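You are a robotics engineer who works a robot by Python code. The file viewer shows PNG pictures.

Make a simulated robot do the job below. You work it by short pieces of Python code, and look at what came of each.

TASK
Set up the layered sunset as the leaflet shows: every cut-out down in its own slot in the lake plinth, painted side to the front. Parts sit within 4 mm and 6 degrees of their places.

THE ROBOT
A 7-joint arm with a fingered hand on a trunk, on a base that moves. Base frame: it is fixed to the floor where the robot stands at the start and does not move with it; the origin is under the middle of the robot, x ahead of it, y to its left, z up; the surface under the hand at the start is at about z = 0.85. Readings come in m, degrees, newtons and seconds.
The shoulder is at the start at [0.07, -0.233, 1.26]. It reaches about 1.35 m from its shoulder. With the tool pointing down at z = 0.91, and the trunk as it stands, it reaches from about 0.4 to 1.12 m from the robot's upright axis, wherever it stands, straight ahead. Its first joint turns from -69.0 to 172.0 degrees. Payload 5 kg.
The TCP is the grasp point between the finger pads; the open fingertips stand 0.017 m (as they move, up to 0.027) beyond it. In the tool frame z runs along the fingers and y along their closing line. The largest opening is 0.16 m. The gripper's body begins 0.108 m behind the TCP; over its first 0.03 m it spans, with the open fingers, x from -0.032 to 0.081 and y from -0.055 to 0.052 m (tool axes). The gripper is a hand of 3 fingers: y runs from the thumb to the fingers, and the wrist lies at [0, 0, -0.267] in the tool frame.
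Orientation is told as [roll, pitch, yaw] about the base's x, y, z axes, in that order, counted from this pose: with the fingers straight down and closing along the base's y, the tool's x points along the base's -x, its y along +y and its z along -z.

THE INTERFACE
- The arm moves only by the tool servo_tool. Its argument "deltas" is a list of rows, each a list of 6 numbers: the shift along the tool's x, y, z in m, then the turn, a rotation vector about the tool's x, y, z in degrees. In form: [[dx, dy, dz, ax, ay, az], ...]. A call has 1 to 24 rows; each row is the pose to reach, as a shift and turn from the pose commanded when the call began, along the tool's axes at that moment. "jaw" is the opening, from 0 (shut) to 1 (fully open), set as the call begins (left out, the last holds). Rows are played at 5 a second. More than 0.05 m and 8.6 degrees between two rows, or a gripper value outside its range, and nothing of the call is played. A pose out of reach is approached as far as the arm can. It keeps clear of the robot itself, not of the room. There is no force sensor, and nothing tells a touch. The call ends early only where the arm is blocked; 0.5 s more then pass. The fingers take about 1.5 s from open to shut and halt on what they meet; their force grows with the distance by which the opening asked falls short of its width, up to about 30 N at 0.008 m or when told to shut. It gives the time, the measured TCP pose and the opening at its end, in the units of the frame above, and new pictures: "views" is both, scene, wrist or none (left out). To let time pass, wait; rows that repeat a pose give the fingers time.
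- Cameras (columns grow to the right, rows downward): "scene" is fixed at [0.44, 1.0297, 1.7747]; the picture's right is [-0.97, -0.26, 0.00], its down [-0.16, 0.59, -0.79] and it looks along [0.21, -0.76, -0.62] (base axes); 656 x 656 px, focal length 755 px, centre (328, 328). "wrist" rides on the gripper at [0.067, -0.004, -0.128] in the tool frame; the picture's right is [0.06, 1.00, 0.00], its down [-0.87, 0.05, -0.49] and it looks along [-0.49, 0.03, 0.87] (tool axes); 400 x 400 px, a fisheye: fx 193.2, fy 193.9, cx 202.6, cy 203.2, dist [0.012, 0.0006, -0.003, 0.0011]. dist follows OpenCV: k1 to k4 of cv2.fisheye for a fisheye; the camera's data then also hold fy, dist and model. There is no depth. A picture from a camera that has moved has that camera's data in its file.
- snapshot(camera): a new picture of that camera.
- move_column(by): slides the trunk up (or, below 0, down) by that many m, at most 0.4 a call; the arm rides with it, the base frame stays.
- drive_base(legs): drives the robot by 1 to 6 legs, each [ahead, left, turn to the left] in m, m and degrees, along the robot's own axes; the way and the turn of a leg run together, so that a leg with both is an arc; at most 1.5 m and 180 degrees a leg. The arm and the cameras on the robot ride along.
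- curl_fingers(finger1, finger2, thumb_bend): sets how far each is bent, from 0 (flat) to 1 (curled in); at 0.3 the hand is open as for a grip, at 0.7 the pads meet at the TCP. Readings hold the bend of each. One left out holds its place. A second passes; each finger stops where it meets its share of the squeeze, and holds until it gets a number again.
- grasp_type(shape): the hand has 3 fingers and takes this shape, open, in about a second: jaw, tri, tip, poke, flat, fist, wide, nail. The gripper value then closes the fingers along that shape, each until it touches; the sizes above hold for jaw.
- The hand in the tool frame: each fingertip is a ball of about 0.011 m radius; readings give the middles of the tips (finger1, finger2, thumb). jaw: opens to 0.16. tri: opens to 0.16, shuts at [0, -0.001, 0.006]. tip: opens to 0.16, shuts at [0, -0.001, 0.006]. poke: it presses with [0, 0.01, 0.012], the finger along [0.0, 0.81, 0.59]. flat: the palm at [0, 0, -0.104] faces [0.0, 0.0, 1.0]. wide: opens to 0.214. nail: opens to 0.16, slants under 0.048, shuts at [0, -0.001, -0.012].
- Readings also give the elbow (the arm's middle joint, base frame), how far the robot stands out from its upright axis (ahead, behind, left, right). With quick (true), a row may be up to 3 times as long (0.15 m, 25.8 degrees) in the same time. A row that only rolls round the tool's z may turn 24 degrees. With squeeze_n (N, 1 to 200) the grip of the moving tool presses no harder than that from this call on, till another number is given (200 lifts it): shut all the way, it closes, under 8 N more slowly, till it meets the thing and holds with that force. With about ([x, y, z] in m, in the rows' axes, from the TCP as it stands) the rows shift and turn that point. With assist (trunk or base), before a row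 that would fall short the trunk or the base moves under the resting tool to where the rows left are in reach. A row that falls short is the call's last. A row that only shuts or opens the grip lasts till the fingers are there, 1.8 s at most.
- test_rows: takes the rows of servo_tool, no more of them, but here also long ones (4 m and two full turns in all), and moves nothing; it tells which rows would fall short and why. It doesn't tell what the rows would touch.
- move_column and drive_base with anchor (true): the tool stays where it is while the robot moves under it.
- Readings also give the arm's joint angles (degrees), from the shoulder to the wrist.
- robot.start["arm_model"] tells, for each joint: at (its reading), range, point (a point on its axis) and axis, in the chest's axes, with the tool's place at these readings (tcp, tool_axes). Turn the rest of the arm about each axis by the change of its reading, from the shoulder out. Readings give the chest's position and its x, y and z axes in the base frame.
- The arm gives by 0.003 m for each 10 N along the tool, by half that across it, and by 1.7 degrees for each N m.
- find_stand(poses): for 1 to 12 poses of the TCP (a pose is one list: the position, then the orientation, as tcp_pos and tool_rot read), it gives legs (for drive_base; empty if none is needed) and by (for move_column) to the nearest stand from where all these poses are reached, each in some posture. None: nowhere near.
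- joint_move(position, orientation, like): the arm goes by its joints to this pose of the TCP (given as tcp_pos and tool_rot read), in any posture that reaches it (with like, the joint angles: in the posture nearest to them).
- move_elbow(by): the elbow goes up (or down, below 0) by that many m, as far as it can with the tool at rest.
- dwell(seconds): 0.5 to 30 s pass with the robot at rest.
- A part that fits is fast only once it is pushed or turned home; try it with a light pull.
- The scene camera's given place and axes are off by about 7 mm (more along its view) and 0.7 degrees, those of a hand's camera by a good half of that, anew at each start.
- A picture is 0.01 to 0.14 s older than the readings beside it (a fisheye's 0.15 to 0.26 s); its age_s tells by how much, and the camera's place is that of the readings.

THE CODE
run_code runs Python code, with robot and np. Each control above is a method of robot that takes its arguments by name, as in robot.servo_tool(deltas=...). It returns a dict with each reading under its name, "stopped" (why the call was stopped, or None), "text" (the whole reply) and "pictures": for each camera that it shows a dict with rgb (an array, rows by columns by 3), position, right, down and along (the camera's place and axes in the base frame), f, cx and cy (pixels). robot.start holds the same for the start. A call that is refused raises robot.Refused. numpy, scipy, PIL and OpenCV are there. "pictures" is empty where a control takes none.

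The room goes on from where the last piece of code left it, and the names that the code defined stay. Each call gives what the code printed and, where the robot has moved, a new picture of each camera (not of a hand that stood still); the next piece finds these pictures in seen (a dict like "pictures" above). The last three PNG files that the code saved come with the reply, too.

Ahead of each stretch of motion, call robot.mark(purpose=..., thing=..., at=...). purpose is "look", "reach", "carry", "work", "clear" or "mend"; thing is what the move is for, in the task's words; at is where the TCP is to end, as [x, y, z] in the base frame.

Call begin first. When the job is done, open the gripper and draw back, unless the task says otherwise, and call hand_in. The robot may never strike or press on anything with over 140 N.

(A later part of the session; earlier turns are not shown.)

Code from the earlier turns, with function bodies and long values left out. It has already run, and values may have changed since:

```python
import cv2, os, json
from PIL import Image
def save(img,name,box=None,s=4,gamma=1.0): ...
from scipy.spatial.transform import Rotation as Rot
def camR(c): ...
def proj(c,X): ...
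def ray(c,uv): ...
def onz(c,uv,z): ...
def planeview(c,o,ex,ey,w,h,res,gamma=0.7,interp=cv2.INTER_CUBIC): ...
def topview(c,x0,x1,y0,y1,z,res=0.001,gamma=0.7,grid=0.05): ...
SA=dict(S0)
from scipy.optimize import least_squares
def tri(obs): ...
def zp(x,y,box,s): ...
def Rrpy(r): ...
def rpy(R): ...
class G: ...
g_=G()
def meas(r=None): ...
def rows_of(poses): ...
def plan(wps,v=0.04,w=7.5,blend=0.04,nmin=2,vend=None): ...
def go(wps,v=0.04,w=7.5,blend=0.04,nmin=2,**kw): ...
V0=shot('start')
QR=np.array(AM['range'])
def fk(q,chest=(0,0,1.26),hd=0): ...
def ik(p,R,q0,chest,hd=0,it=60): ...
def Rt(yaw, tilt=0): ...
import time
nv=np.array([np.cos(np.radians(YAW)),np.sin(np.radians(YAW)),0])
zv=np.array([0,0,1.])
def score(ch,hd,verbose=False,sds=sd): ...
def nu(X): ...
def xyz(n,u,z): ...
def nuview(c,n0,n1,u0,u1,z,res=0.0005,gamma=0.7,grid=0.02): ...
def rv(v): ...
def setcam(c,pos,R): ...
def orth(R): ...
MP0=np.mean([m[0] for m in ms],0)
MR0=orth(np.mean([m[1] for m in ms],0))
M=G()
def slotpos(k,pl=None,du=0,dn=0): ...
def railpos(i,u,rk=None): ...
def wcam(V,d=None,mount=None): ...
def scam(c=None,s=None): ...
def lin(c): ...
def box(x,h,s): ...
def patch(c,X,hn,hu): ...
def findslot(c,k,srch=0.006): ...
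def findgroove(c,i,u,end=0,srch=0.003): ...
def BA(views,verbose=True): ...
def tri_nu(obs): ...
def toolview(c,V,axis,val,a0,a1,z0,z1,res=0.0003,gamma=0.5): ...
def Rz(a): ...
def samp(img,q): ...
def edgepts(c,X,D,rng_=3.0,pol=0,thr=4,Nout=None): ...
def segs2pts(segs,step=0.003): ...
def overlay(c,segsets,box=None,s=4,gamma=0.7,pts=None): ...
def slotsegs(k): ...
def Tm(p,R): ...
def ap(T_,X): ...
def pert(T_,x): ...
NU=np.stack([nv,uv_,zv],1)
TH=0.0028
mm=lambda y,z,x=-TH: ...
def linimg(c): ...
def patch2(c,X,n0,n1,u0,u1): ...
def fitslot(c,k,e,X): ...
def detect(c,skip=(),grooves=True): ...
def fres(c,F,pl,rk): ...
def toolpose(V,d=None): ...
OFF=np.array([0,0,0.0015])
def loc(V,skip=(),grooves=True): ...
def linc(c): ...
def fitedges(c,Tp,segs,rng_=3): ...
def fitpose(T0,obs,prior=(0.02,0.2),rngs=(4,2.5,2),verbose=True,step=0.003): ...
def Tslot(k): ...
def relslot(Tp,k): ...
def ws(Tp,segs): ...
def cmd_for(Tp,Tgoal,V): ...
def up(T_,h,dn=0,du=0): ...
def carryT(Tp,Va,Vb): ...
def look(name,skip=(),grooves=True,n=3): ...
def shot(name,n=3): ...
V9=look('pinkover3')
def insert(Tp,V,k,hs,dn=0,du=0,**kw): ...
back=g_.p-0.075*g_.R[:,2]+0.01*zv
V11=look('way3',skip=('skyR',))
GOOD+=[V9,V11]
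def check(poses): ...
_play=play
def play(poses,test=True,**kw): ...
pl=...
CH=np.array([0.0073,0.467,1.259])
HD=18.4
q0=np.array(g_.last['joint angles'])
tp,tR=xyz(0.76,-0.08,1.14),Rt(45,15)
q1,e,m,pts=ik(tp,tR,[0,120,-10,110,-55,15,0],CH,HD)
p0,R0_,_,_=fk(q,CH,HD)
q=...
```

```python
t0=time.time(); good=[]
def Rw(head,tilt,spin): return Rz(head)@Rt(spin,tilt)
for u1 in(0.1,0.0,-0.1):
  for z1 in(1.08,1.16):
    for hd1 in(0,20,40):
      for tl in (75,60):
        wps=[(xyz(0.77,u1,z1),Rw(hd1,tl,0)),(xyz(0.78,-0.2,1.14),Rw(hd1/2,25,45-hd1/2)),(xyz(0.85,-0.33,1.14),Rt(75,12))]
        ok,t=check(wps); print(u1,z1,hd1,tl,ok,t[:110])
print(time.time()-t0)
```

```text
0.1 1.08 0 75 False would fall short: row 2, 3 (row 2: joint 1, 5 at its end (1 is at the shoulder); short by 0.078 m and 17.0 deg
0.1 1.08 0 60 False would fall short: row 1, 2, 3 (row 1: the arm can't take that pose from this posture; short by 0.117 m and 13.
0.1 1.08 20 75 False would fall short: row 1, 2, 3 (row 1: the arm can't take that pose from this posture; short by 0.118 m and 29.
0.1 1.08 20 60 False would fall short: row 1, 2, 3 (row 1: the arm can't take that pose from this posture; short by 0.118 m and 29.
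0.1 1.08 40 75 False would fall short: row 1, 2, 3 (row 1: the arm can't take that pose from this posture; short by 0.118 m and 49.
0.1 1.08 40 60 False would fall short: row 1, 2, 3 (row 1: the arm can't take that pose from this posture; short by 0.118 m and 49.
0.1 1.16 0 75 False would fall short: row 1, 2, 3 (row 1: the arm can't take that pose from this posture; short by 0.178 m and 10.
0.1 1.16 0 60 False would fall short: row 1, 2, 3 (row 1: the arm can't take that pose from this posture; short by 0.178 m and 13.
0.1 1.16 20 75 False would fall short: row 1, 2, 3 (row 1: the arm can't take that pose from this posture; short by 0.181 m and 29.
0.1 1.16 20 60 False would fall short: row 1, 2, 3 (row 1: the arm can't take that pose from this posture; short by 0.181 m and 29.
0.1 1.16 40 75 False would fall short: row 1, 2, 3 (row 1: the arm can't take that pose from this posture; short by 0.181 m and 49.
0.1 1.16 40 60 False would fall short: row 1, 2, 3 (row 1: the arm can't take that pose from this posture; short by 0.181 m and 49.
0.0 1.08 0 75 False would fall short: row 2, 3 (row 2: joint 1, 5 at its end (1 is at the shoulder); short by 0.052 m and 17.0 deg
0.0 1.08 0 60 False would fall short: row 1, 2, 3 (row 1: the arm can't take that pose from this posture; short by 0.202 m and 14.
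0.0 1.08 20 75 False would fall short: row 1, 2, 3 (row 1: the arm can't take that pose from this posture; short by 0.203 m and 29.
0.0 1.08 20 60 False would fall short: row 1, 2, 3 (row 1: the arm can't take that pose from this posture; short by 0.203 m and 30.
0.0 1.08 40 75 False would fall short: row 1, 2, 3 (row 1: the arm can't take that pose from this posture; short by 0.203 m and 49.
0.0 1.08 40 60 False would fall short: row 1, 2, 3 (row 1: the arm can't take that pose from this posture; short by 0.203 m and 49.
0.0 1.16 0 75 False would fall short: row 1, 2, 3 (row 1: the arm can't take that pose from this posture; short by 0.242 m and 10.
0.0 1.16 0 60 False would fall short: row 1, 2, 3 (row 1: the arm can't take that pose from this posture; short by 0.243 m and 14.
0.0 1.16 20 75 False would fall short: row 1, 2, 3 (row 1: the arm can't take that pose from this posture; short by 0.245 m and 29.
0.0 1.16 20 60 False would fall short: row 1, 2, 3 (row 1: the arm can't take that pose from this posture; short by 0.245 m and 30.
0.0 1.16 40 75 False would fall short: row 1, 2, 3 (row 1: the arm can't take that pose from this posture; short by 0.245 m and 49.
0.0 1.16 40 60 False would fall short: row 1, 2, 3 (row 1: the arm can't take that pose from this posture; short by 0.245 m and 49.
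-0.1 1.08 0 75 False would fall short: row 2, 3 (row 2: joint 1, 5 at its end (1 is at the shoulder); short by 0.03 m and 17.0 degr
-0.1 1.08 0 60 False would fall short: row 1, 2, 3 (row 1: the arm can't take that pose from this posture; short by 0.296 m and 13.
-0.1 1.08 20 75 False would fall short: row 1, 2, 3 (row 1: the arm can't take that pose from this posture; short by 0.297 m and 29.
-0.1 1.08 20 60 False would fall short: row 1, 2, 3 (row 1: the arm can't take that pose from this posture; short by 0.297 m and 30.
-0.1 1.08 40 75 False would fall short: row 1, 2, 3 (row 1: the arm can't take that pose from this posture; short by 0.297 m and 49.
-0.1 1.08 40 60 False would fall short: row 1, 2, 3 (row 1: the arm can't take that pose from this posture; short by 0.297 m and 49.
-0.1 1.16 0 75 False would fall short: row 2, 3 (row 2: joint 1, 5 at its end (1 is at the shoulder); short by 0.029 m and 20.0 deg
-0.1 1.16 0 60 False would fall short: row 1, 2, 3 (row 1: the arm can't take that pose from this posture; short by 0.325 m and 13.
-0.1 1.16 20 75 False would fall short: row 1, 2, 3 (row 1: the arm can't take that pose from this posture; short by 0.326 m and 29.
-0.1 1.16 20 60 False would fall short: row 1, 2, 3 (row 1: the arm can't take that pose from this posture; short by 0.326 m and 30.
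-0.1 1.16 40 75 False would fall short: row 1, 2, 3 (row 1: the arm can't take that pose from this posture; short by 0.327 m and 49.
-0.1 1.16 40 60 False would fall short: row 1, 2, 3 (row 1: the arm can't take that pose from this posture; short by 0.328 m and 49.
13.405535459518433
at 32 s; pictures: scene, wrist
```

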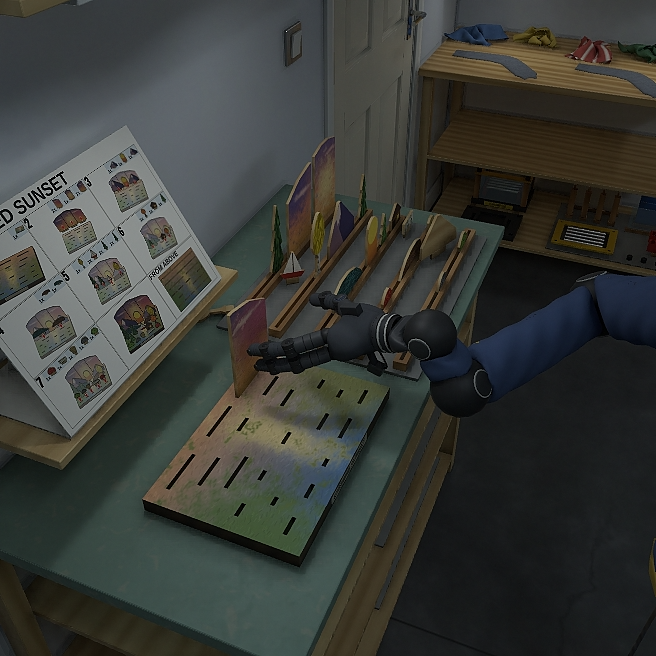

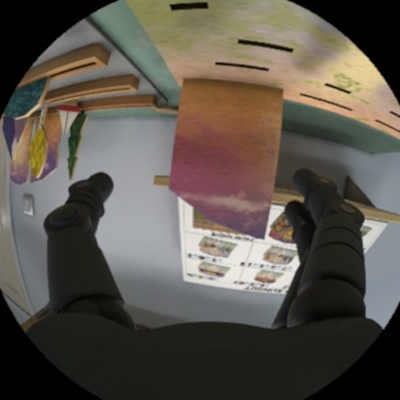

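```python
pl=plan([(xyz(0.74,-0.12,1.15),Rt(10,80))])
print(check(pl))
play(pl,jaw=0.25)
V12=look('way4',skip=('skyR',))
q0=np.array(g_.last['joint angles']); print(g_.last['elbow'],g_.last['fingertips'])
tp,tR=xyz(0.80,-0.36,1.17),Rt(80,15)
q1,e,m,pts=ik(tp,tR,[0,120,-10,110,-55,15,0],CH,HD); print(q1.round(0),e,m)
for t in np.linspace(0,1,11):
    p,R,pts,_=fk(q0+(q1-q0)*t,CH,HD)
    print(round(t,1),(nu(p)*1e3).round(0),(nu(p+R@[0.09,0,-0.15])*1e3).round(0),(nu(pts[4])*1e3).round(0),(nu(pts[3])*1e3).round(0))
save(V12['wrist']['rgb'],'a.png',None,3,0.7)
```

```text
(True, 'every row is in reach')
t 36.3 tcp [0.7197, -0.2176, 1.149] [-43.9, -75.7, 36.5] err mm [ 3.6  4.2 -1. ] [ 0.01  0.25 -0.3 ] w 0.0383 q [-47.6, 41.9, 78.8, 126.8, -39.0, -24.1, -20.0]
  (frames: 12)
way4 feat 2 slots 0 rms 0.35 | vs cmd: vis [1.1 3.3 0.3] [ 0.09  0.39 -0.26] read [ 3.   4.7 -1. ] sd [0.94 0.91 0.85]
[0.0039, -0.1994, 0.9904] [[0.0151, 0.0291, 0.0071], [-0.0146, 0.0297, 0.0071], [-0.0002, -0.0322, 0.0052]]
[  5. 125. -44.  67. -49.  45. -69.] 5.609642996194299e-16 22.40756428346677
0.0 [ 736. -112. 1160.] [ 573. -127. 1098.] [ 387. -147. 1213.] [  27. -199.  991.]
0.1 [ 816.  -10. 1105.] [ 658.  -69. 1059.] [ 486. -120. 1192.] [ 115. -212. 1006.]
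0.2 [ 867.   84. 1053.] [ 725.  -15. 1026.] [ 573.  -82. 1178.] [ 195. -218. 1036.]
0.3 [ 895.  153. 1003.] [776.  25. 997.] [ 645.  -47. 1169.] [ 265. -218. 1079.]
0.4 [909. 185. 957.] [814.  39. 975.] [ 702.  -23. 1167.] [ 322. -213. 1135.]
0.5 [915. 174. 921.] [843.  21. 966.] [ 745.  -18. 1174.] [ 364. -205. 1199.]
0.6 [918. 119. 905.] [864. -31. 976.] [ 777.  -36. 1194.] [ 389. -195. 1271.]
0.7 [917.  27. 918.] [ 873. -114. 1013.] [ 794.  -79. 1234.] [ 396. -183. 1346.]
0.8 [904. -93. 967.] [ 863. -219. 1082.] [ 792. -141. 1296.] [ 386. -169. 1422.]
0.9 [ 869. -227. 1053.] [ 824. -335. 1183.] [ 763. -217. 1382.] [ 357. -154. 1495.]
1.0 [ 800. -360. 1170.] [ 746. -449. 1311.] [ 701. -295. 1489.] [ 312. -137. 1562.]
at 36 s; pictures: scene, wrist, a.png
```

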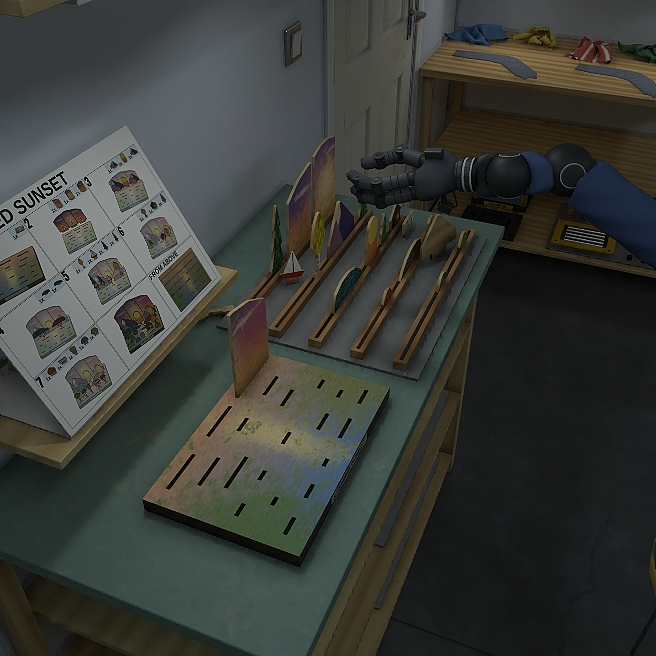

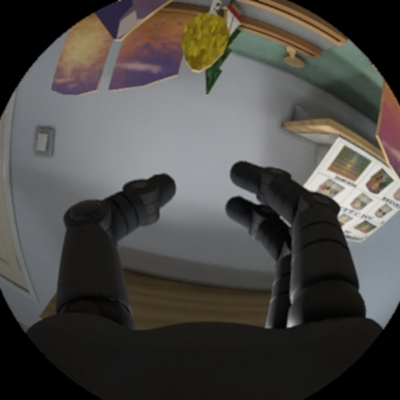

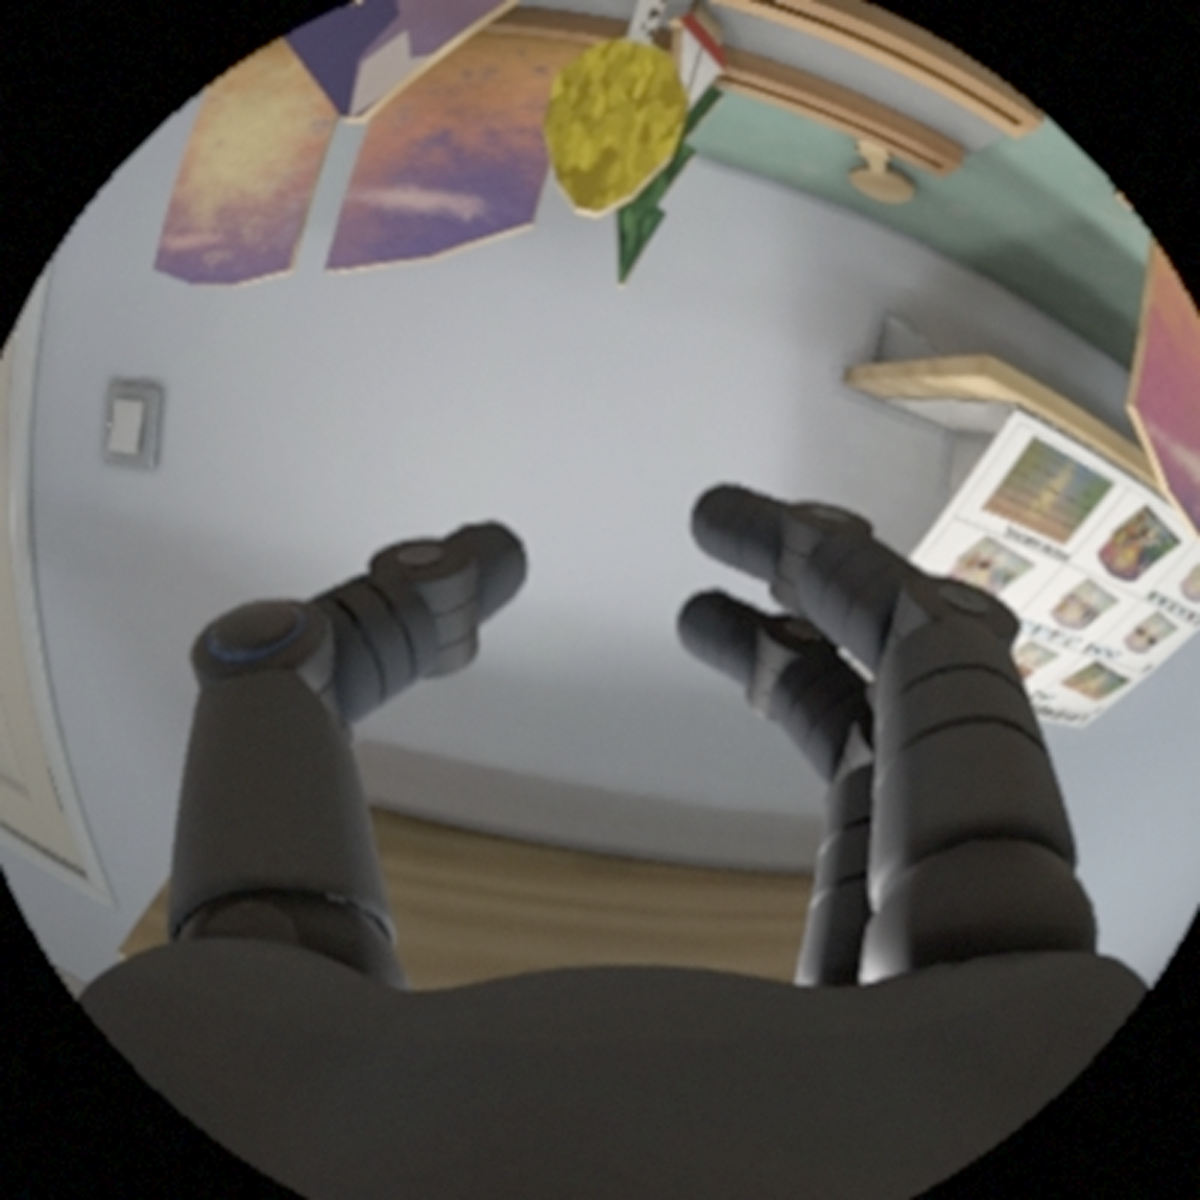

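```python
def nullpath(q0,N=70):
    q=q0.copy(); p0,R0_,_,_=fk(q,CH,HD); prev=None
    for i in range(N):
        pp,RR,pts,axs=fk(q,CH,HD); J=np.vstack([np.cross(axs,pp-pts).T,0.3*axs.T]); nl=np.linalg.svd(J)[2][-1]
        if fk(q+nl,CH,HD)[2][3][2]<pts[3][2]: nl=-nl
        q=q+nl*4+np.degrees(np.linalg.pinv(J)@np.r_[p0-pp,0.3*Rot.from_matrix(R0_@RR.T).as_rotvec()])
        if i%5==0: print(q.round(0),pts[3].round(2))
nullpath(q0)
def onn(c,uv,n):
    d=ray(c,uv); return c['position']+d*((n-c['position']@nv)/(d@nv))
c=wcam(V12)
for q in[(380,808),(600,850),(800,872),(380,745)]: print(nu(onn(c,np.array(q)/3.,1.11)).round(3))
zs=nu(onn(c,np.array((600,850))/3.,1.11))[2]
for q in[(165,880),(120,950)]: print(nu(onz(c,np.array(q)/3.,zs)).round(3))
for q in[(0,12),(35,18),(60,0),(0,22)]: print('scene',nu(onz(scam(),np.array(q,float),zs)).round(3))
save(SA['rgb'],'a.png',(0,0,130,60),8,0.6)
```

```text
[-51.  42.  79. 127. -36. -24. -19.] [-0.   -0.2   0.99]
[-65.  44.  80. 127. -24. -22. -16.] [-0.04 -0.23  1.08]
[-81.  46.  82. 127. -12. -22. -13.] [-0.06 -0.25  1.18]
[-96.  47.  85. 127.   0. -21.  -9.] [-0.06 -0.25  1.28]
[-111.   48.   88.  127.   12.  -22.   -6.] [-0.03 -0.25  1.37]
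[-127.   48.   91.  127.   24.  -22.   -2.] [ 0.01 -0.24  1.46]
[-142.   48.   94.  127.   36.  -24.    1.] [ 0.07 -0.22  1.53]
[-158.   47.   97.  127.   48.  -25.    4.] [ 0.14 -0.19  1.59]
[-173.   45.   98.  126.   60.  -28.    7.] [ 0.22 -0.15  1.63]
[-188.   43.  100.  125.   73.  -31.    9.] [ 0.31 -0.11  1.64]
[-185.   43.  100.  126.   70.  -30.    8.] [ 0.33 -0.1   1.64]
[-188.   43.  100.  125.   73.  -31.    9.] [ 0.31 -0.11  1.64]
[-185.   43.  100.  126.   70.  -30.    8.] [ 0.33 -0.1   1.64]
[-188.   43.  100.  125.   73.  -31.    9.] [ 0.31 -0.11  1.64]
[ 1.11  -0.267  1.574]
[ 1.11  -0.006  1.574]
[1.11  0.26  1.579]
[ 1.11  -0.27   1.484]
[ 0.915 -0.443  1.574]
[ 0.821 -0.44   1.574]
scene [0.88  0.513 1.574]
scene [0.836 0.516 1.574]
scene [0.855 0.457 1.574]
scene [0.857 0.538 1.574]
at 36 s; pictures: a.png
```

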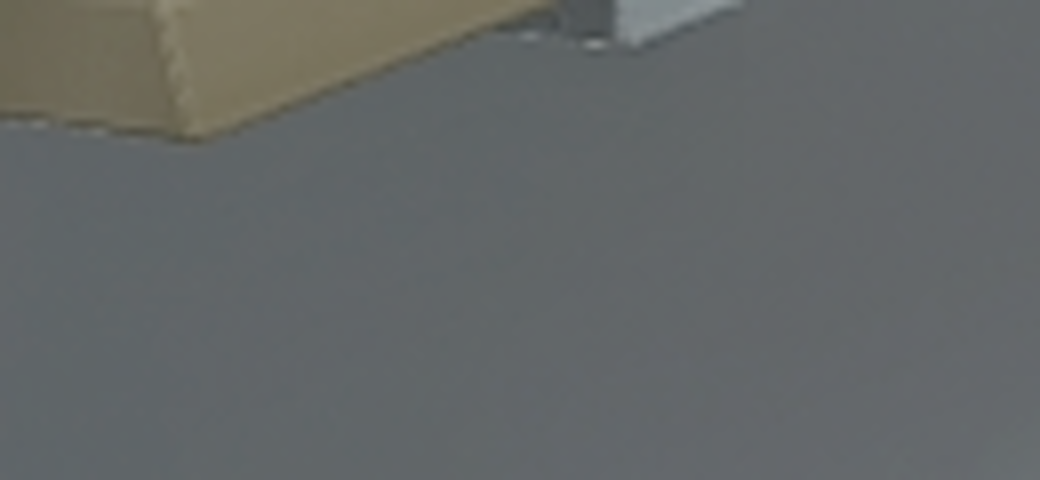

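```python
from scipy.optimize import minimize
HP=np.array([[0,0,0.02],[0.09,0,-0.15],[0,0.07,-0.06],[0,-0.07,-0.06]])
def pathinfo(qa,qb,N=11):
    out=[]
    for t in np.linspace(0,1,N):
        p,R,pts,_=fk(qa+(qb-qa)*t,CH,HD); out.append((nu(p),nu(p+HP@R.T),nu(pts[3:5]),R))
    return out
def pen(qa,qb):
    o=pathinfo(qa,qb,9); a,b=o[0][0],o[-1][0]; r=[]
    for p,h,w,R in o[1:]:
        t=np.clip((p-a)@(b-a)/((b-a)@(b-a)+1e-9),0,1); dev=np.linalg.norm(p-a-t*(b-a))
        r+=[max(0,dev-0.14),max(0,min(a[2],b[2])-0.03-p[2]),max(0,1.07-h[:,2].min()),max(0,h[:,0].max()-0.86),max(0,min(w[1,0]-0.72,w[1,2]-1.48)),max(0,0.5-p[0])]
    return np.array(r)
def res1(q):
    p,R,_,_=fk(q,CH,HD)
    return np.r_[30*pen(q0,q),p-xyz(0.80,-0.36,1.14),0.15*Rot.from_matrix(R@tR.T).as_rotvec()]
lo=np.array([-55,105,-120,20,-75,-30,-160.]);hi=np.array([60,140,100,135,60,80,160.])
for sd0 in([5,125,-44,67,-49,45,-69],[-45,110,40,100,-50,10,-40],[-50,106,70,110,-40,-10,-20]):
    s=least_squares(res1,sd0,bounds=(lo,hi),x_scale=10,max_nfev=40); print(s.x.round(0),s.cost,pen(q0,s.x).max())
    for p,h,w,R in pathinfo(q0,s.x,6): print('   ',(p*1e3).round(0),nu(R[:,2]).round(2),(w*1e3).round(0).tolist())
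```

```text
[  7. 105.   2.  96. -67.  61. -50.] 0.18377440753676996 0.001115359581542602
    [ 736. -112. 1160.] [ 0.99 -0.01 -0.17] [[27.0, -199.0, 991.0], [387.0, -147.0, 1213.0]]
    [ 821.   86. 1137.] [ 0.85  0.46 -0.24] [[168.0, -212.0, 1014.0], [519.0, -92.0, 1222.0]]
    [ 830.  235. 1129.] [ 0.55  0.76 -0.36] [[284.0, -212.0, 1080.0], [621.0, -27.0, 1262.0]]
    [ 804.  300. 1132.] [ 0.22  0.84 -0.5 ] [[359.0, -205.0, 1179.0], [690.0, 23.0, 1320.0]]
    [ 773.  285. 1160.] [-0.03  0.79 -0.61] [[386.0, -195.0, 1297.0], [728.0, 40.0, 1393.0]]
    [ 743.  216. 1229.] [-0.16  0.75 -0.65] [[361.0, -186.0, 1415.0], [733.0, 12.0, 1480.0]]
[  2. 109.   4. 112. -72.  11. -47.] 0.1335652796797583 0.0005613962225998748
    [ 736. -112. 1160.] [ 0.99 -0.01 -0.17] [[27.0, -199.0, 991.0], [387.0, -147.0, 1213.0]]
    [ 821.   79. 1136.] [ 0.9   0.34 -0.28] [[170.0, -216.0, 1022.0], [510.0, -70.0, 1233.0]]
    [ 842.  223. 1116.] [ 0.71  0.54 -0.45] [[288.0, -216.0, 1096.0], [596.0, 15.0, 1277.0]]
    [ 833.  285. 1094.] [ 0.53  0.54 -0.66] [[364.0, -206.0, 1204.0], [647.0, 86.0, 1331.0]]
    [ 817.  256. 1087.] [ 0.39  0.37 -0.84] [[390.0, -189.0, 1329.0], [671.0, 125.0, 1390.0]]
    [ 793.  153. 1117.] [ 0.29  0.11 -0.95] [[364.0, -170.0, 1454.0], [673.0, 123.0, 1454.0]]
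[  2. 107.   5. 117. -74.  -9. -15.] 0.12036316867677153 0.000808730746712838
    [ 736. -112. 1160.] [ 0.99 -0.01 -0.17] [[27.0, -199.0, 991.0], [387.0, -147.0, 1213.0]]
    [ 819.   68. 1133.] [ 0.91  0.29 -0.29] [[167.0, -215.0, 1020.0], [504.0, -66.0, 1233.0]]
    [ 846.  203. 1113.] [ 0.78  0.44 -0.45] [[282.0, -215.0, 1089.0], [584.0, 21.0, 1275.0]]
    [ 844.  261. 1092.] [ 0.65  0.41 -0.64] [[359.0, -206.0, 1191.0], [629.0, 95.0, 1326.0]]
    [ 837.  232. 1086.] [ 0.56  0.22 -0.79] [[389.0, -192.0, 1312.0], [648.0, 139.0, 1378.0]]
    [ 820.  126. 1116.] [ 0.5  -0.07 -0.86] [[369.0, -175.0, 1434.0], [650.0, 145.0, 1433.0]]
at 36 s; pictures: none, as the robot has not moved
```

```python
def pen(qa,qb):
    o=pathinfo(qa,qb,7); a,b=o[0][0],o[-1][0]; r=[]
    for p,h,w,R in o[1:]:
        t=np.clip((p-a)@(b-a)/((b-a)@(b-a)+1e-9),0,1); dev=np.linalg.norm(p-a-t*(b-a))
        r+=[max(0,dev-0.12),max(0,min(a[2],b[2])-0.025-p[2]),max(0,1.10-h[:,2].min()),max(0,h[:,0].max()-0.88),max(0,min(p[0]-0.76,p[1]-0.02)),max(0,min(w[1,0]-0.70,w[1,2]-1.48)),max(0,0.5-p[0]),max(0,p[2]-1.4)]
    return np.array(r),np.diff([x[0] for x in o],axis=0).ravel()
def res2(x):
    qm,q=x[:7],x[7:]; p,R,_,_=fk(q,CH,HD); a,la=pen(q0,qm); b,lb=pen(qm,q)
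    return np.r_[20*a,20*b,1.2*la,1.2*lb,p-xyz(0.80,-0.36,1.14),0.2*Rot.from_matrix(R@tR.T).as_rotvec(),(qm-q0)*3e-4,(q-qm)*3e-4]
lo2=np.r_[QR[:,0]+6,lo];hi2=np.r_[QR[:,1]-6,hi]
best=[]
for qm in([-50,85,60,95,-20,-20,-20],[-30,80,30,100,0,-60,-40],[-55,90,50,70,0,-70,-40],[-20,90,20,110,-40,-10,-20]):
    s=least_squares(res2,np.r_[qm,[-20,120,-14,70,-55,45,-69]],bounds=(lo2,hi2),x_scale=10,max_nfev=30); print(s.x.round(0),round(s.cost,3),pen(q0,s.x[:7])[0].max().round(3),pen(s.x[:7],s.x[7:])[0].max().round(3)); best.append((s.cost,s.x))
x=min(best,key=lambda b:b[0])[1]
for a,b in((q0,x[:7]),(x[:7],x[7:])):
    for p,h,w,R in pathinfo(a,b,6): print('   ',(p*1e3).round(0),nu(R[:,2]).round(2),(w*1e3).round(0).tolist())
```

```text
[-40.  67.  67. 111. -70.  51. -86.  36. 117. -45.  86. -72.  51. -69.] 0.099 0.001 0.001
[-18.  46.  72. 134. -77. -16. -74. -14. 112.  17. 101. -74.  39. -13.] 0.19 0 0.001
[ 22.  74.  64.  45. -78. -82. -49. -13. 105.   1.  32. -73.   3. -76.] 0.065 0.001 0.001
[ -25.  100.   39.  113.  -78.   48.  -48.   46.  105.  -68.   39.  -75.
   80. -110.] 0.412 0.031 0.011
    [ 736. -112. 1160.] [ 0.99 -0.01 -0.17] [[27.0, -199.0, 991.0], [387.0, -147.0, 1213.0]]
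    [ 812. -258. 1150.] [ 0.93 -0.25 -0.26] [[136.0, -191.0, 969.0], [475.0, -223.0, 1225.0]]
    [ 856. -374. 1138.] [ 0.82 -0.41 -0.4 ] [[237.0, -180.0, 982.0], [547.0, -294.0, 1250.0]]
    [ 867. -462. 1128.] [ 0.67 -0.48 -0.56] [[319.0, -172.0, 1023.0], [598.0, -363.0, 1282.0]]
    [ 849. -522. 1122.] [ 0.51 -0.47 -0.72] [[376.0, -170.0, 1085.0], [623.0, -429.0, 1315.0]]
    [ 804. -560. 1116.] [ 0.36 -0.39 -0.85] [[402.0, -175.0, 1156.0], [621.0, -492.0, 1337.0]]
    [ 804. -560. 1116.] [ 0.36 -0.39 -0.85] [[402.0, -175.0, 1156.0], [621.0, -492.0, 1337.0]]
    [ 844. -549. 1142.] [ 0.39 -0.42 -0.82] [[387.0, -193.0, 1205.0], [656.0, -470.0, 1386.0]]
    [ 868. -538. 1143.] [ 0.39 -0.43 -0.82] [[380.0, -200.0, 1257.0], [690.0, -446.0, 1414.0]]
    [ 873. -534. 1134.] [ 0.35 -0.42 -0.84] [[381.0, -197.0, 1308.0], [719.0, -425.0, 1430.0]]
    [ 860. -538. 1128.] [ 0.3  -0.41 -0.86] [[390.0, -185.0, 1356.0], [742.0, -409.0, 1442.0]]
    [ 835. -548. 1139.] [ 0.22 -0.41 -0.89] [[406.0, -164.0, 1400.0], [758.0, -396.0, 1457.0]]
at 36 s; pictures: none, as the robot has not moved
```

```python
def jmove(q):
    p,R,_,_=fk(q,CH,HD); p=p+np.array([0.002,-0.004,-0.008])
    r=robot.joint_move(position=p.tolist(),orientation=rpy(R).tolist(),like=list(map(float,q))); g_.last=r
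    g_.p,g_.R=p,R; print(r['text']); return r
r=jmove(x[:7])
q0=np.array(r['joint angles'])
for p,h,w,R in pathinfo(q0,x[7:],6): print('   ',(p*1e3).round(0),nu(R[:,2]).round(2),(w*1e3).round(0).tolist())
```

```text
clock: 42.4
tcp_pos: [0.7213, -0.672, 1.1077]
tool_rot: [-17.7, -27.3, -20.7]
gripper_width: 0.0383
shape: jaw
bend: [0.6, 0.6, 0.6]
fingertips: [[0.0151, 0.0291, 0.0071], [-0.0146, 0.0297, 0.0071], [-0.0002, -0.0322, 0.0052]]
joint angles: [23.5, 72.7, 66.1, 47.1, -77.0, -85.4, -51.4]
elbow: [0.3812, -0.2223, 1.1443]
trunk travel left (down, up): [-0.651, 0.289]
robot x, y, heading: [0.0042, 0.474, 18.3]
stands out: [0.384, 0.28, 0.28, 1.356]
chest position: [0.0103, 0.4646, 1.2597]
chest axes: [[0.9482, 0.3177, -0.0015], [-0.3177, 0.9482, 0.008], [0.004, -0.0071, 1.0]]
    [ 799. -561. 1125.] [ 0.37 -0.4  -0.84] [[407.0, -170.0, 1147.0], [614.0, -490.0, 1337.0]]
    [ 845. -549. 1153.] [ 0.4  -0.44 -0.81] [[389.0, -191.0, 1198.0], [652.0, -467.0, 1387.0]]
    [ 874. -536. 1152.] [ 0.4  -0.44 -0.8 ] [[380.0, -200.0, 1251.0], [689.0, -442.0, 1416.0]]
    [ 879. -530. 1138.] [ 0.37 -0.42 -0.83] [[381.0, -198.0, 1304.0], [720.0, -422.0, 1430.0]]
    [ 863. -536. 1129.] [ 0.3  -0.41 -0.86] [[390.0, -185.0, 1354.0], [742.0, -408.0, 1441.0]]
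    [ 835. -548. 1139.] [ 0.22 -0.41 -0.89] [[406.0, -164.0, 1400.0], [758.0, -396.0, 1457.0]]
at 42 s; pictures: scene, wrist
```

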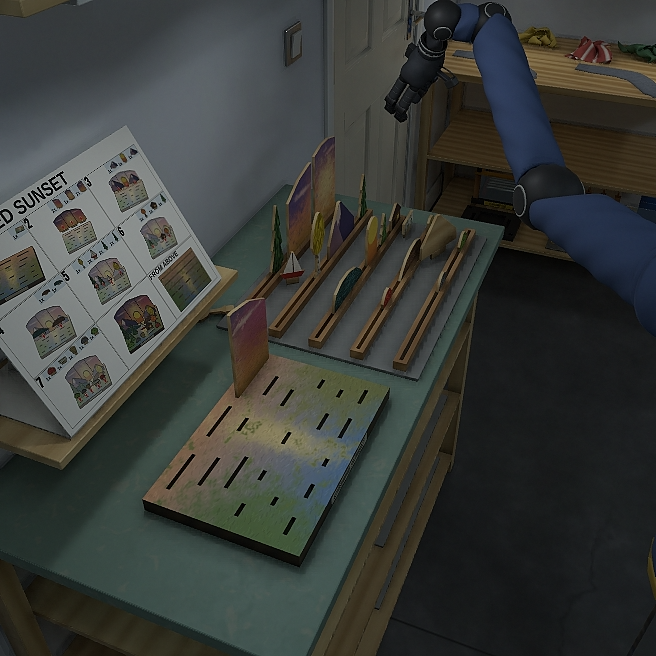

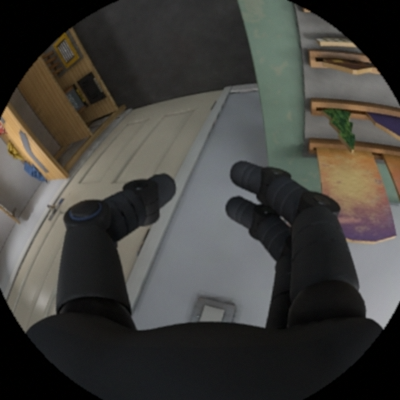

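```python
V13=look('way5')
r=jmove(x[7:])
V14=look('way6')
def railT(i,u=0): return Tm(railpos(i,u),rv(zv*M.rack[2])@NU)
def faceview(c,T_,y0,y1,z0,z1,res=0.0004,gamma=0.7,x=-TH,grid=0.01,yoff=0,gain=1):
    a=planeview(c,ap(T_,[x,y1,z1]),-T_[:3,1],-T_[:3,2],y1-y0,z1-z0,res,gamma).copy()
    a=np.clip(a*float(gain),0,255).astype(np.uint8)
    for z in np.arange(np.ceil(z0/grid)*grid,z1,grid):
        r=int(round((z1-z)/res)); cv2.line(a,(0,r),(8,r),(255,255,0),1)
        if round(z*1e3)%20==0: cv2.putText(a,'%d'%round(z*1e3),(10,r+4),0,0.35,(255,255,0),1)
    for y in np.arange(np.ceil(y0/grid)*grid,y1,grid):
        r=int(round((y1-y)/res)); cv2.line(a,(r,0),(r,8),(255,255,0),1)
        if round(y*1e3)%20==0: cv2.putText(a,'%d'%round(y*1e3+yoff),(r-12,20),0,0.35,(255,255,0),1)
    return a
Image.fromarray(np.vstack([faceview(c,railT(4),-0.47,-0.07,-0.01,0.2,gain=g) for c,g in((wcam(V0),1),(scam(),1.3))])).save('a.png')
Image.fromarray(np.vstack([faceview(c,railT(3),-0.47,-0.07,-0.01,0.17,gain=g) for c,g in((wcam(V0),1),(scam(),1.3))])).save('b.png')
```

```text
(frames: 12)
way5 feat 0 slots 0 rms 0.00 | vs cmd: vis [ 1.1 -0.8  0.4] [-0.18  0.01 -0.04] read [ 1.7 -1.6 -0.7] sd [1. 1. 1.]
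clock: 46.5
tcp_pos: [0.7523, -0.6607, 1.1305]
tool_rot: [-25.7, 9.9, 39.8]
gripper_width: 0.0382
shape: jaw
bend: [0.6, 0.6, 0.6]
fingertips: [[0.0151, 0.0291, 0.0071], [-0.0146, 0.0297, 0.0071], [-0.0002, -0.0322, 0.0052]]
joint angles: [-6.1, 104.9, -2.8, 34.7, -74.1, -0.2, -76.2]
elbow: [0.366, -0.2216, 1.3982]
trunk travel left (down, up): [-0.651, 0.289]
robot x, y, heading: [0.0042, 0.474, 18.3]
stands out: [0.411, 0.28, 0.28, 1.365]
chest position: [0.0108, 0.4648, 1.2607]
chest axes: [[0.9482, 0.3177, -0.0017], [-0.3176, 0.9482, 0.0079], [0.0041, -0.007, 1.0]]
  (frames: 12)
way6 feat 1 slots 0 rms 0.19 | vs cmd: vis [0.5 0.4 0.6] [ 0.14  0.1  -0.03] read [-0.2  2.1 -0.7] sd [0.76 0.81 0.98]
at 47 s; pictures: scene, wrist, a.png, b.png
```

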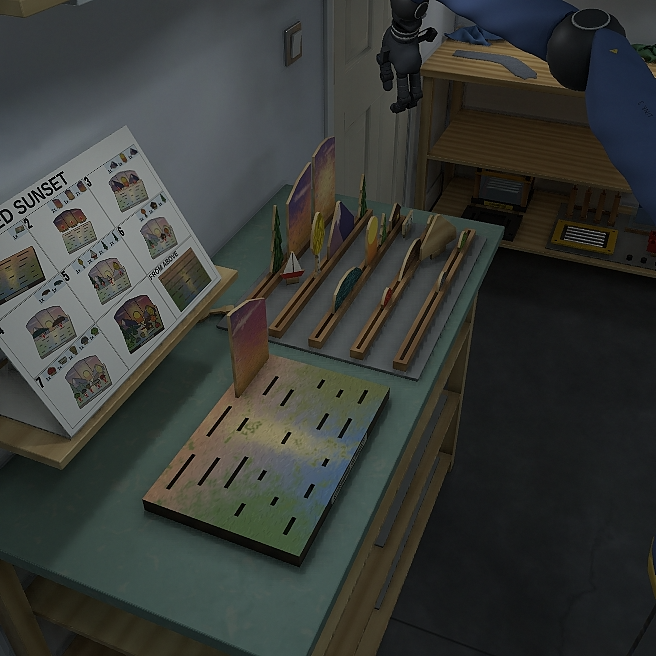

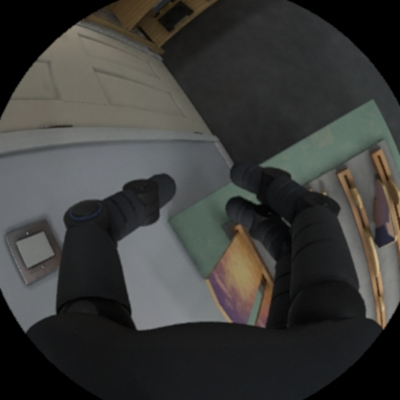

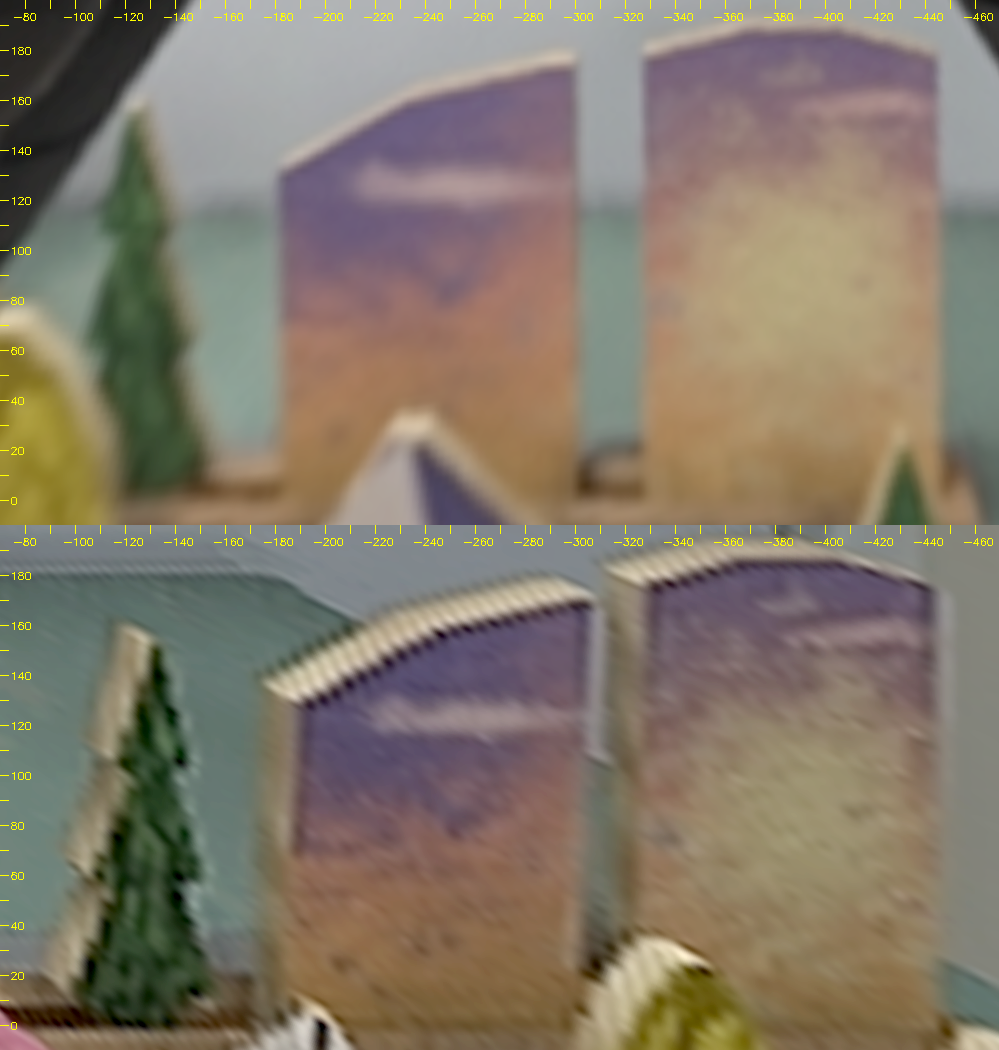

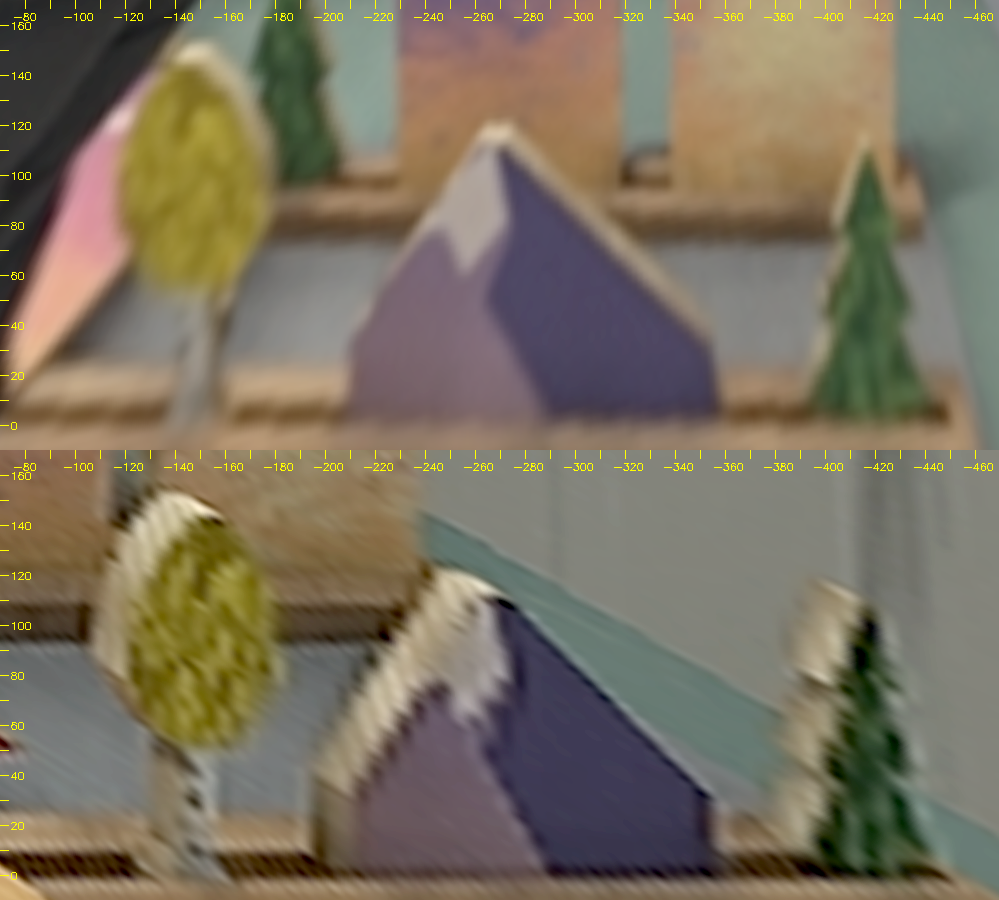

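```python
def toolcam(V): return setcam(V['wrist'],MP0+M.mount[:3],rv(M.mount[3:])@MR0)
def onx(c,uv,x):
    d=ray(c,uv); return c['position']+d*((x-c['position'][0])/d[0])
def z3(x,y): return np.array([(x+.5)/3-.5,(y+.5)/3-.5])
c=toolcam(V12)
for nm,q,xx in[('.6 th knuckle',(260,632),.014),('.6 th dip',(422,553),.012),('.6 f1 knuckle',(962,600),.028),('.6 f1 dip',(830,515),.026),
 ('.37 th knuckle',(180,650),.014),('.37 th dip',(283,552),.012),('.37 f1 kn',(1042,627),.028),('.37 f1 dip',(960,541),.026)]:
    print(nm,(onx(c,z3(*q),xx)*1e3).round(1))
for t in V12['tips']: print(t,(proj(c,t)*3+1).round(0))
```

```text
.6 th knuckle [ 14.  -61.1 -51.9]
.6 th dip [ 12.  -40.9 -12.5]
.6 f1 knuckle [ 28.   62.1 -52.1]
.6 f1 dip [26.  52.1 -9.2]
.37 th knuckle [ 14.  -74.9 -59.7]
.37 th dip [ 12.  -76.6 -14.4]
.37 f1 kn [ 28.   76.1 -60. ]
.37 f1 dip [ 26.   85.  -16.6]
[0.0151 0.0291 0.0071] [716. 524.]
[-0.0146  0.0297  0.0071] [703. 624.]
[-0.0002 -0.0322  0.0052] [476. 569.]
at 47 s; pictures: none, as the robot has not moved
```

```python
robot.mark(purpose='look',thing='finger shape for gripping between close rows',at=g_.p.tolist())
CUR=[]
def curl(f1=None,f2=None,th=None,show=True):
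    kw={k:float(v) for k,v in dict(finger1=f1,finger2=f2,thumb_bend=th).items() if v is not None}
    r=robot.curl_fingers(**kw); g_.last=r
    if show: print('bend',r['bend'],'tips',(np.array(r['fingertips'])*1e3).round(1).tolist(),'w',r['gripper_width'],r['stopped'])
    CUR.append((r['bend'],r['fingertips'])); return r
curl(0.8,0.9,0.0)
V15=shot('curl1')
save(V15['wrist']['rgb'],'a.png',(30,110,370,350),3,0.5)
save(V15['scene']['rgb'],'b.png',(360,0,460,130),7,0.5)
```

```text
bend [0.69, 0.69, 0.53] tips [[14.8, 15.7, 2.7], [-15.0, 16.1, 2.3], [0.1, -51.8, 7.3]] w 0.0552 None
  (frames: 12)
at 48 s; pictures: scene, wrist, a.png, b.png
```

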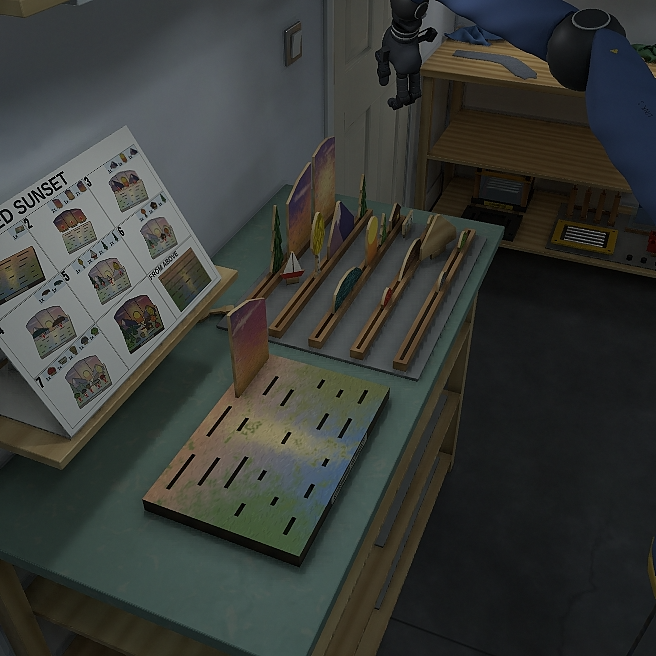

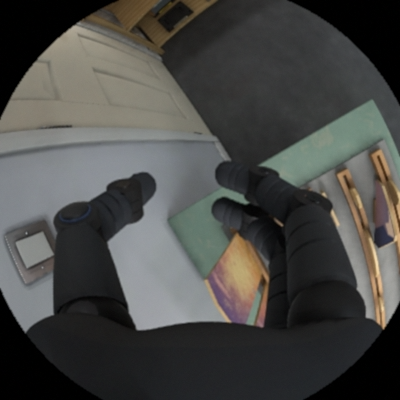

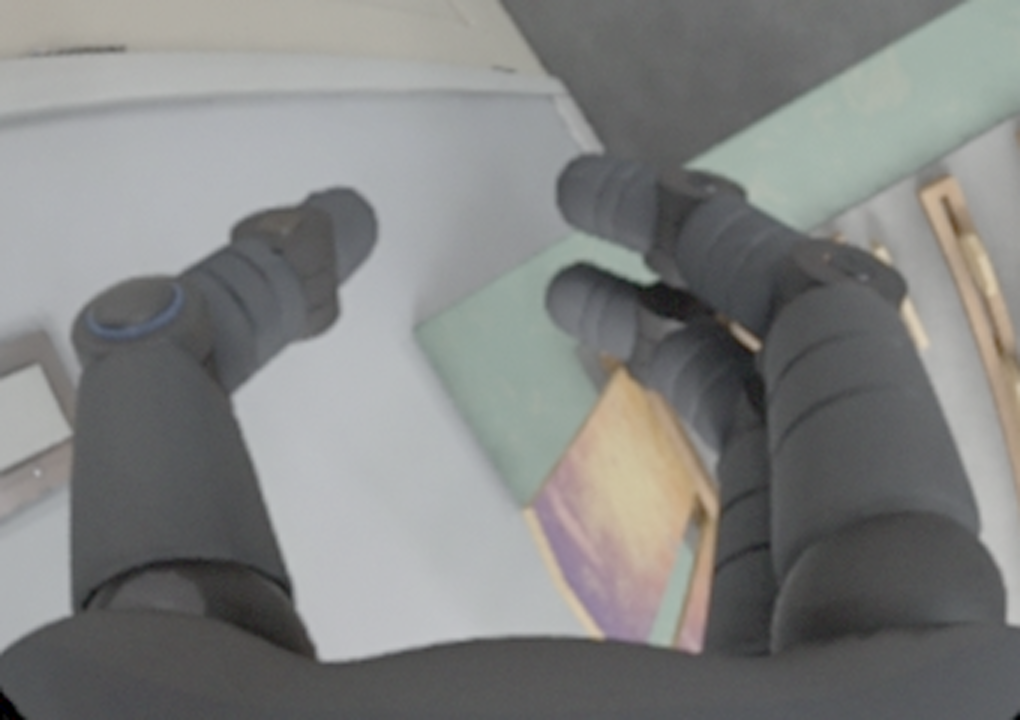

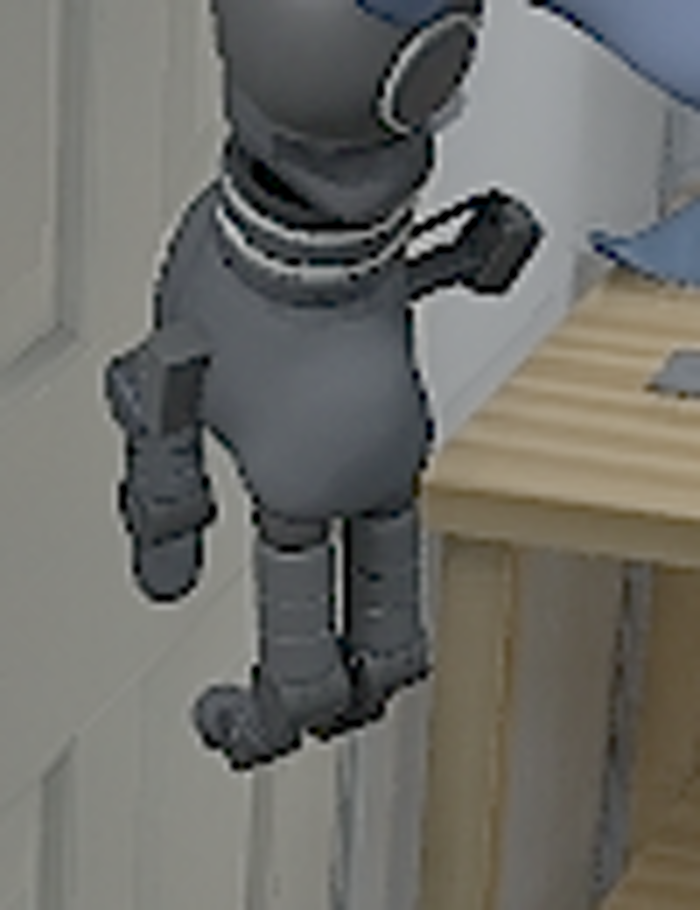

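```python
robot.mark(purpose='reach',thing='middle sky panel',at=xyz(0.942,-0.385,1.045).tolist())
pl=plan([(xyz(0.915,-0.385,1.115),Rt(90,15))],v=0.03,w=6)
r=play(pl,squeeze_n=12); print('bend',r['bend'],'tips',(np.array(r['fingertips'])*1e3).round(1).tolist())
V15=look('curl2')
save(V15['wrist']['rgb'],'a.png',None,3,0.6)
save(V15['scene']['rgb'],'b.png',(290,20,400,180),6,0.5)
```

```text
t 50.1 tcp [0.8537, -0.5063, 1.1144] [-14.8, 0.0, 82.3] err mm [ 1.2  2.3 -0.6] [0.03 0.2  0.3 ] w 0.0803 q [-29.4, 112.5, -1.5, 33.4, -71.0, 42.2, -102.5]
bend [0.8, 0.88, 0.03] tips [[14.8, -8.7, -9.6], [-14.8, -19.8, -24.7], [-0.1, -102.9, -3.3]]
  (frames: 11)
curl2 feat 1 slots 0 rms 0.69 | vs cmd: vis [-0.3  2.3  0.6] [0.1  0.27 0.17] read [ 0.9  2.4 -0.6] sd [0.84 1.14 0.97]
at 50 s; pictures: scene, wrist, a.png, b.png
```

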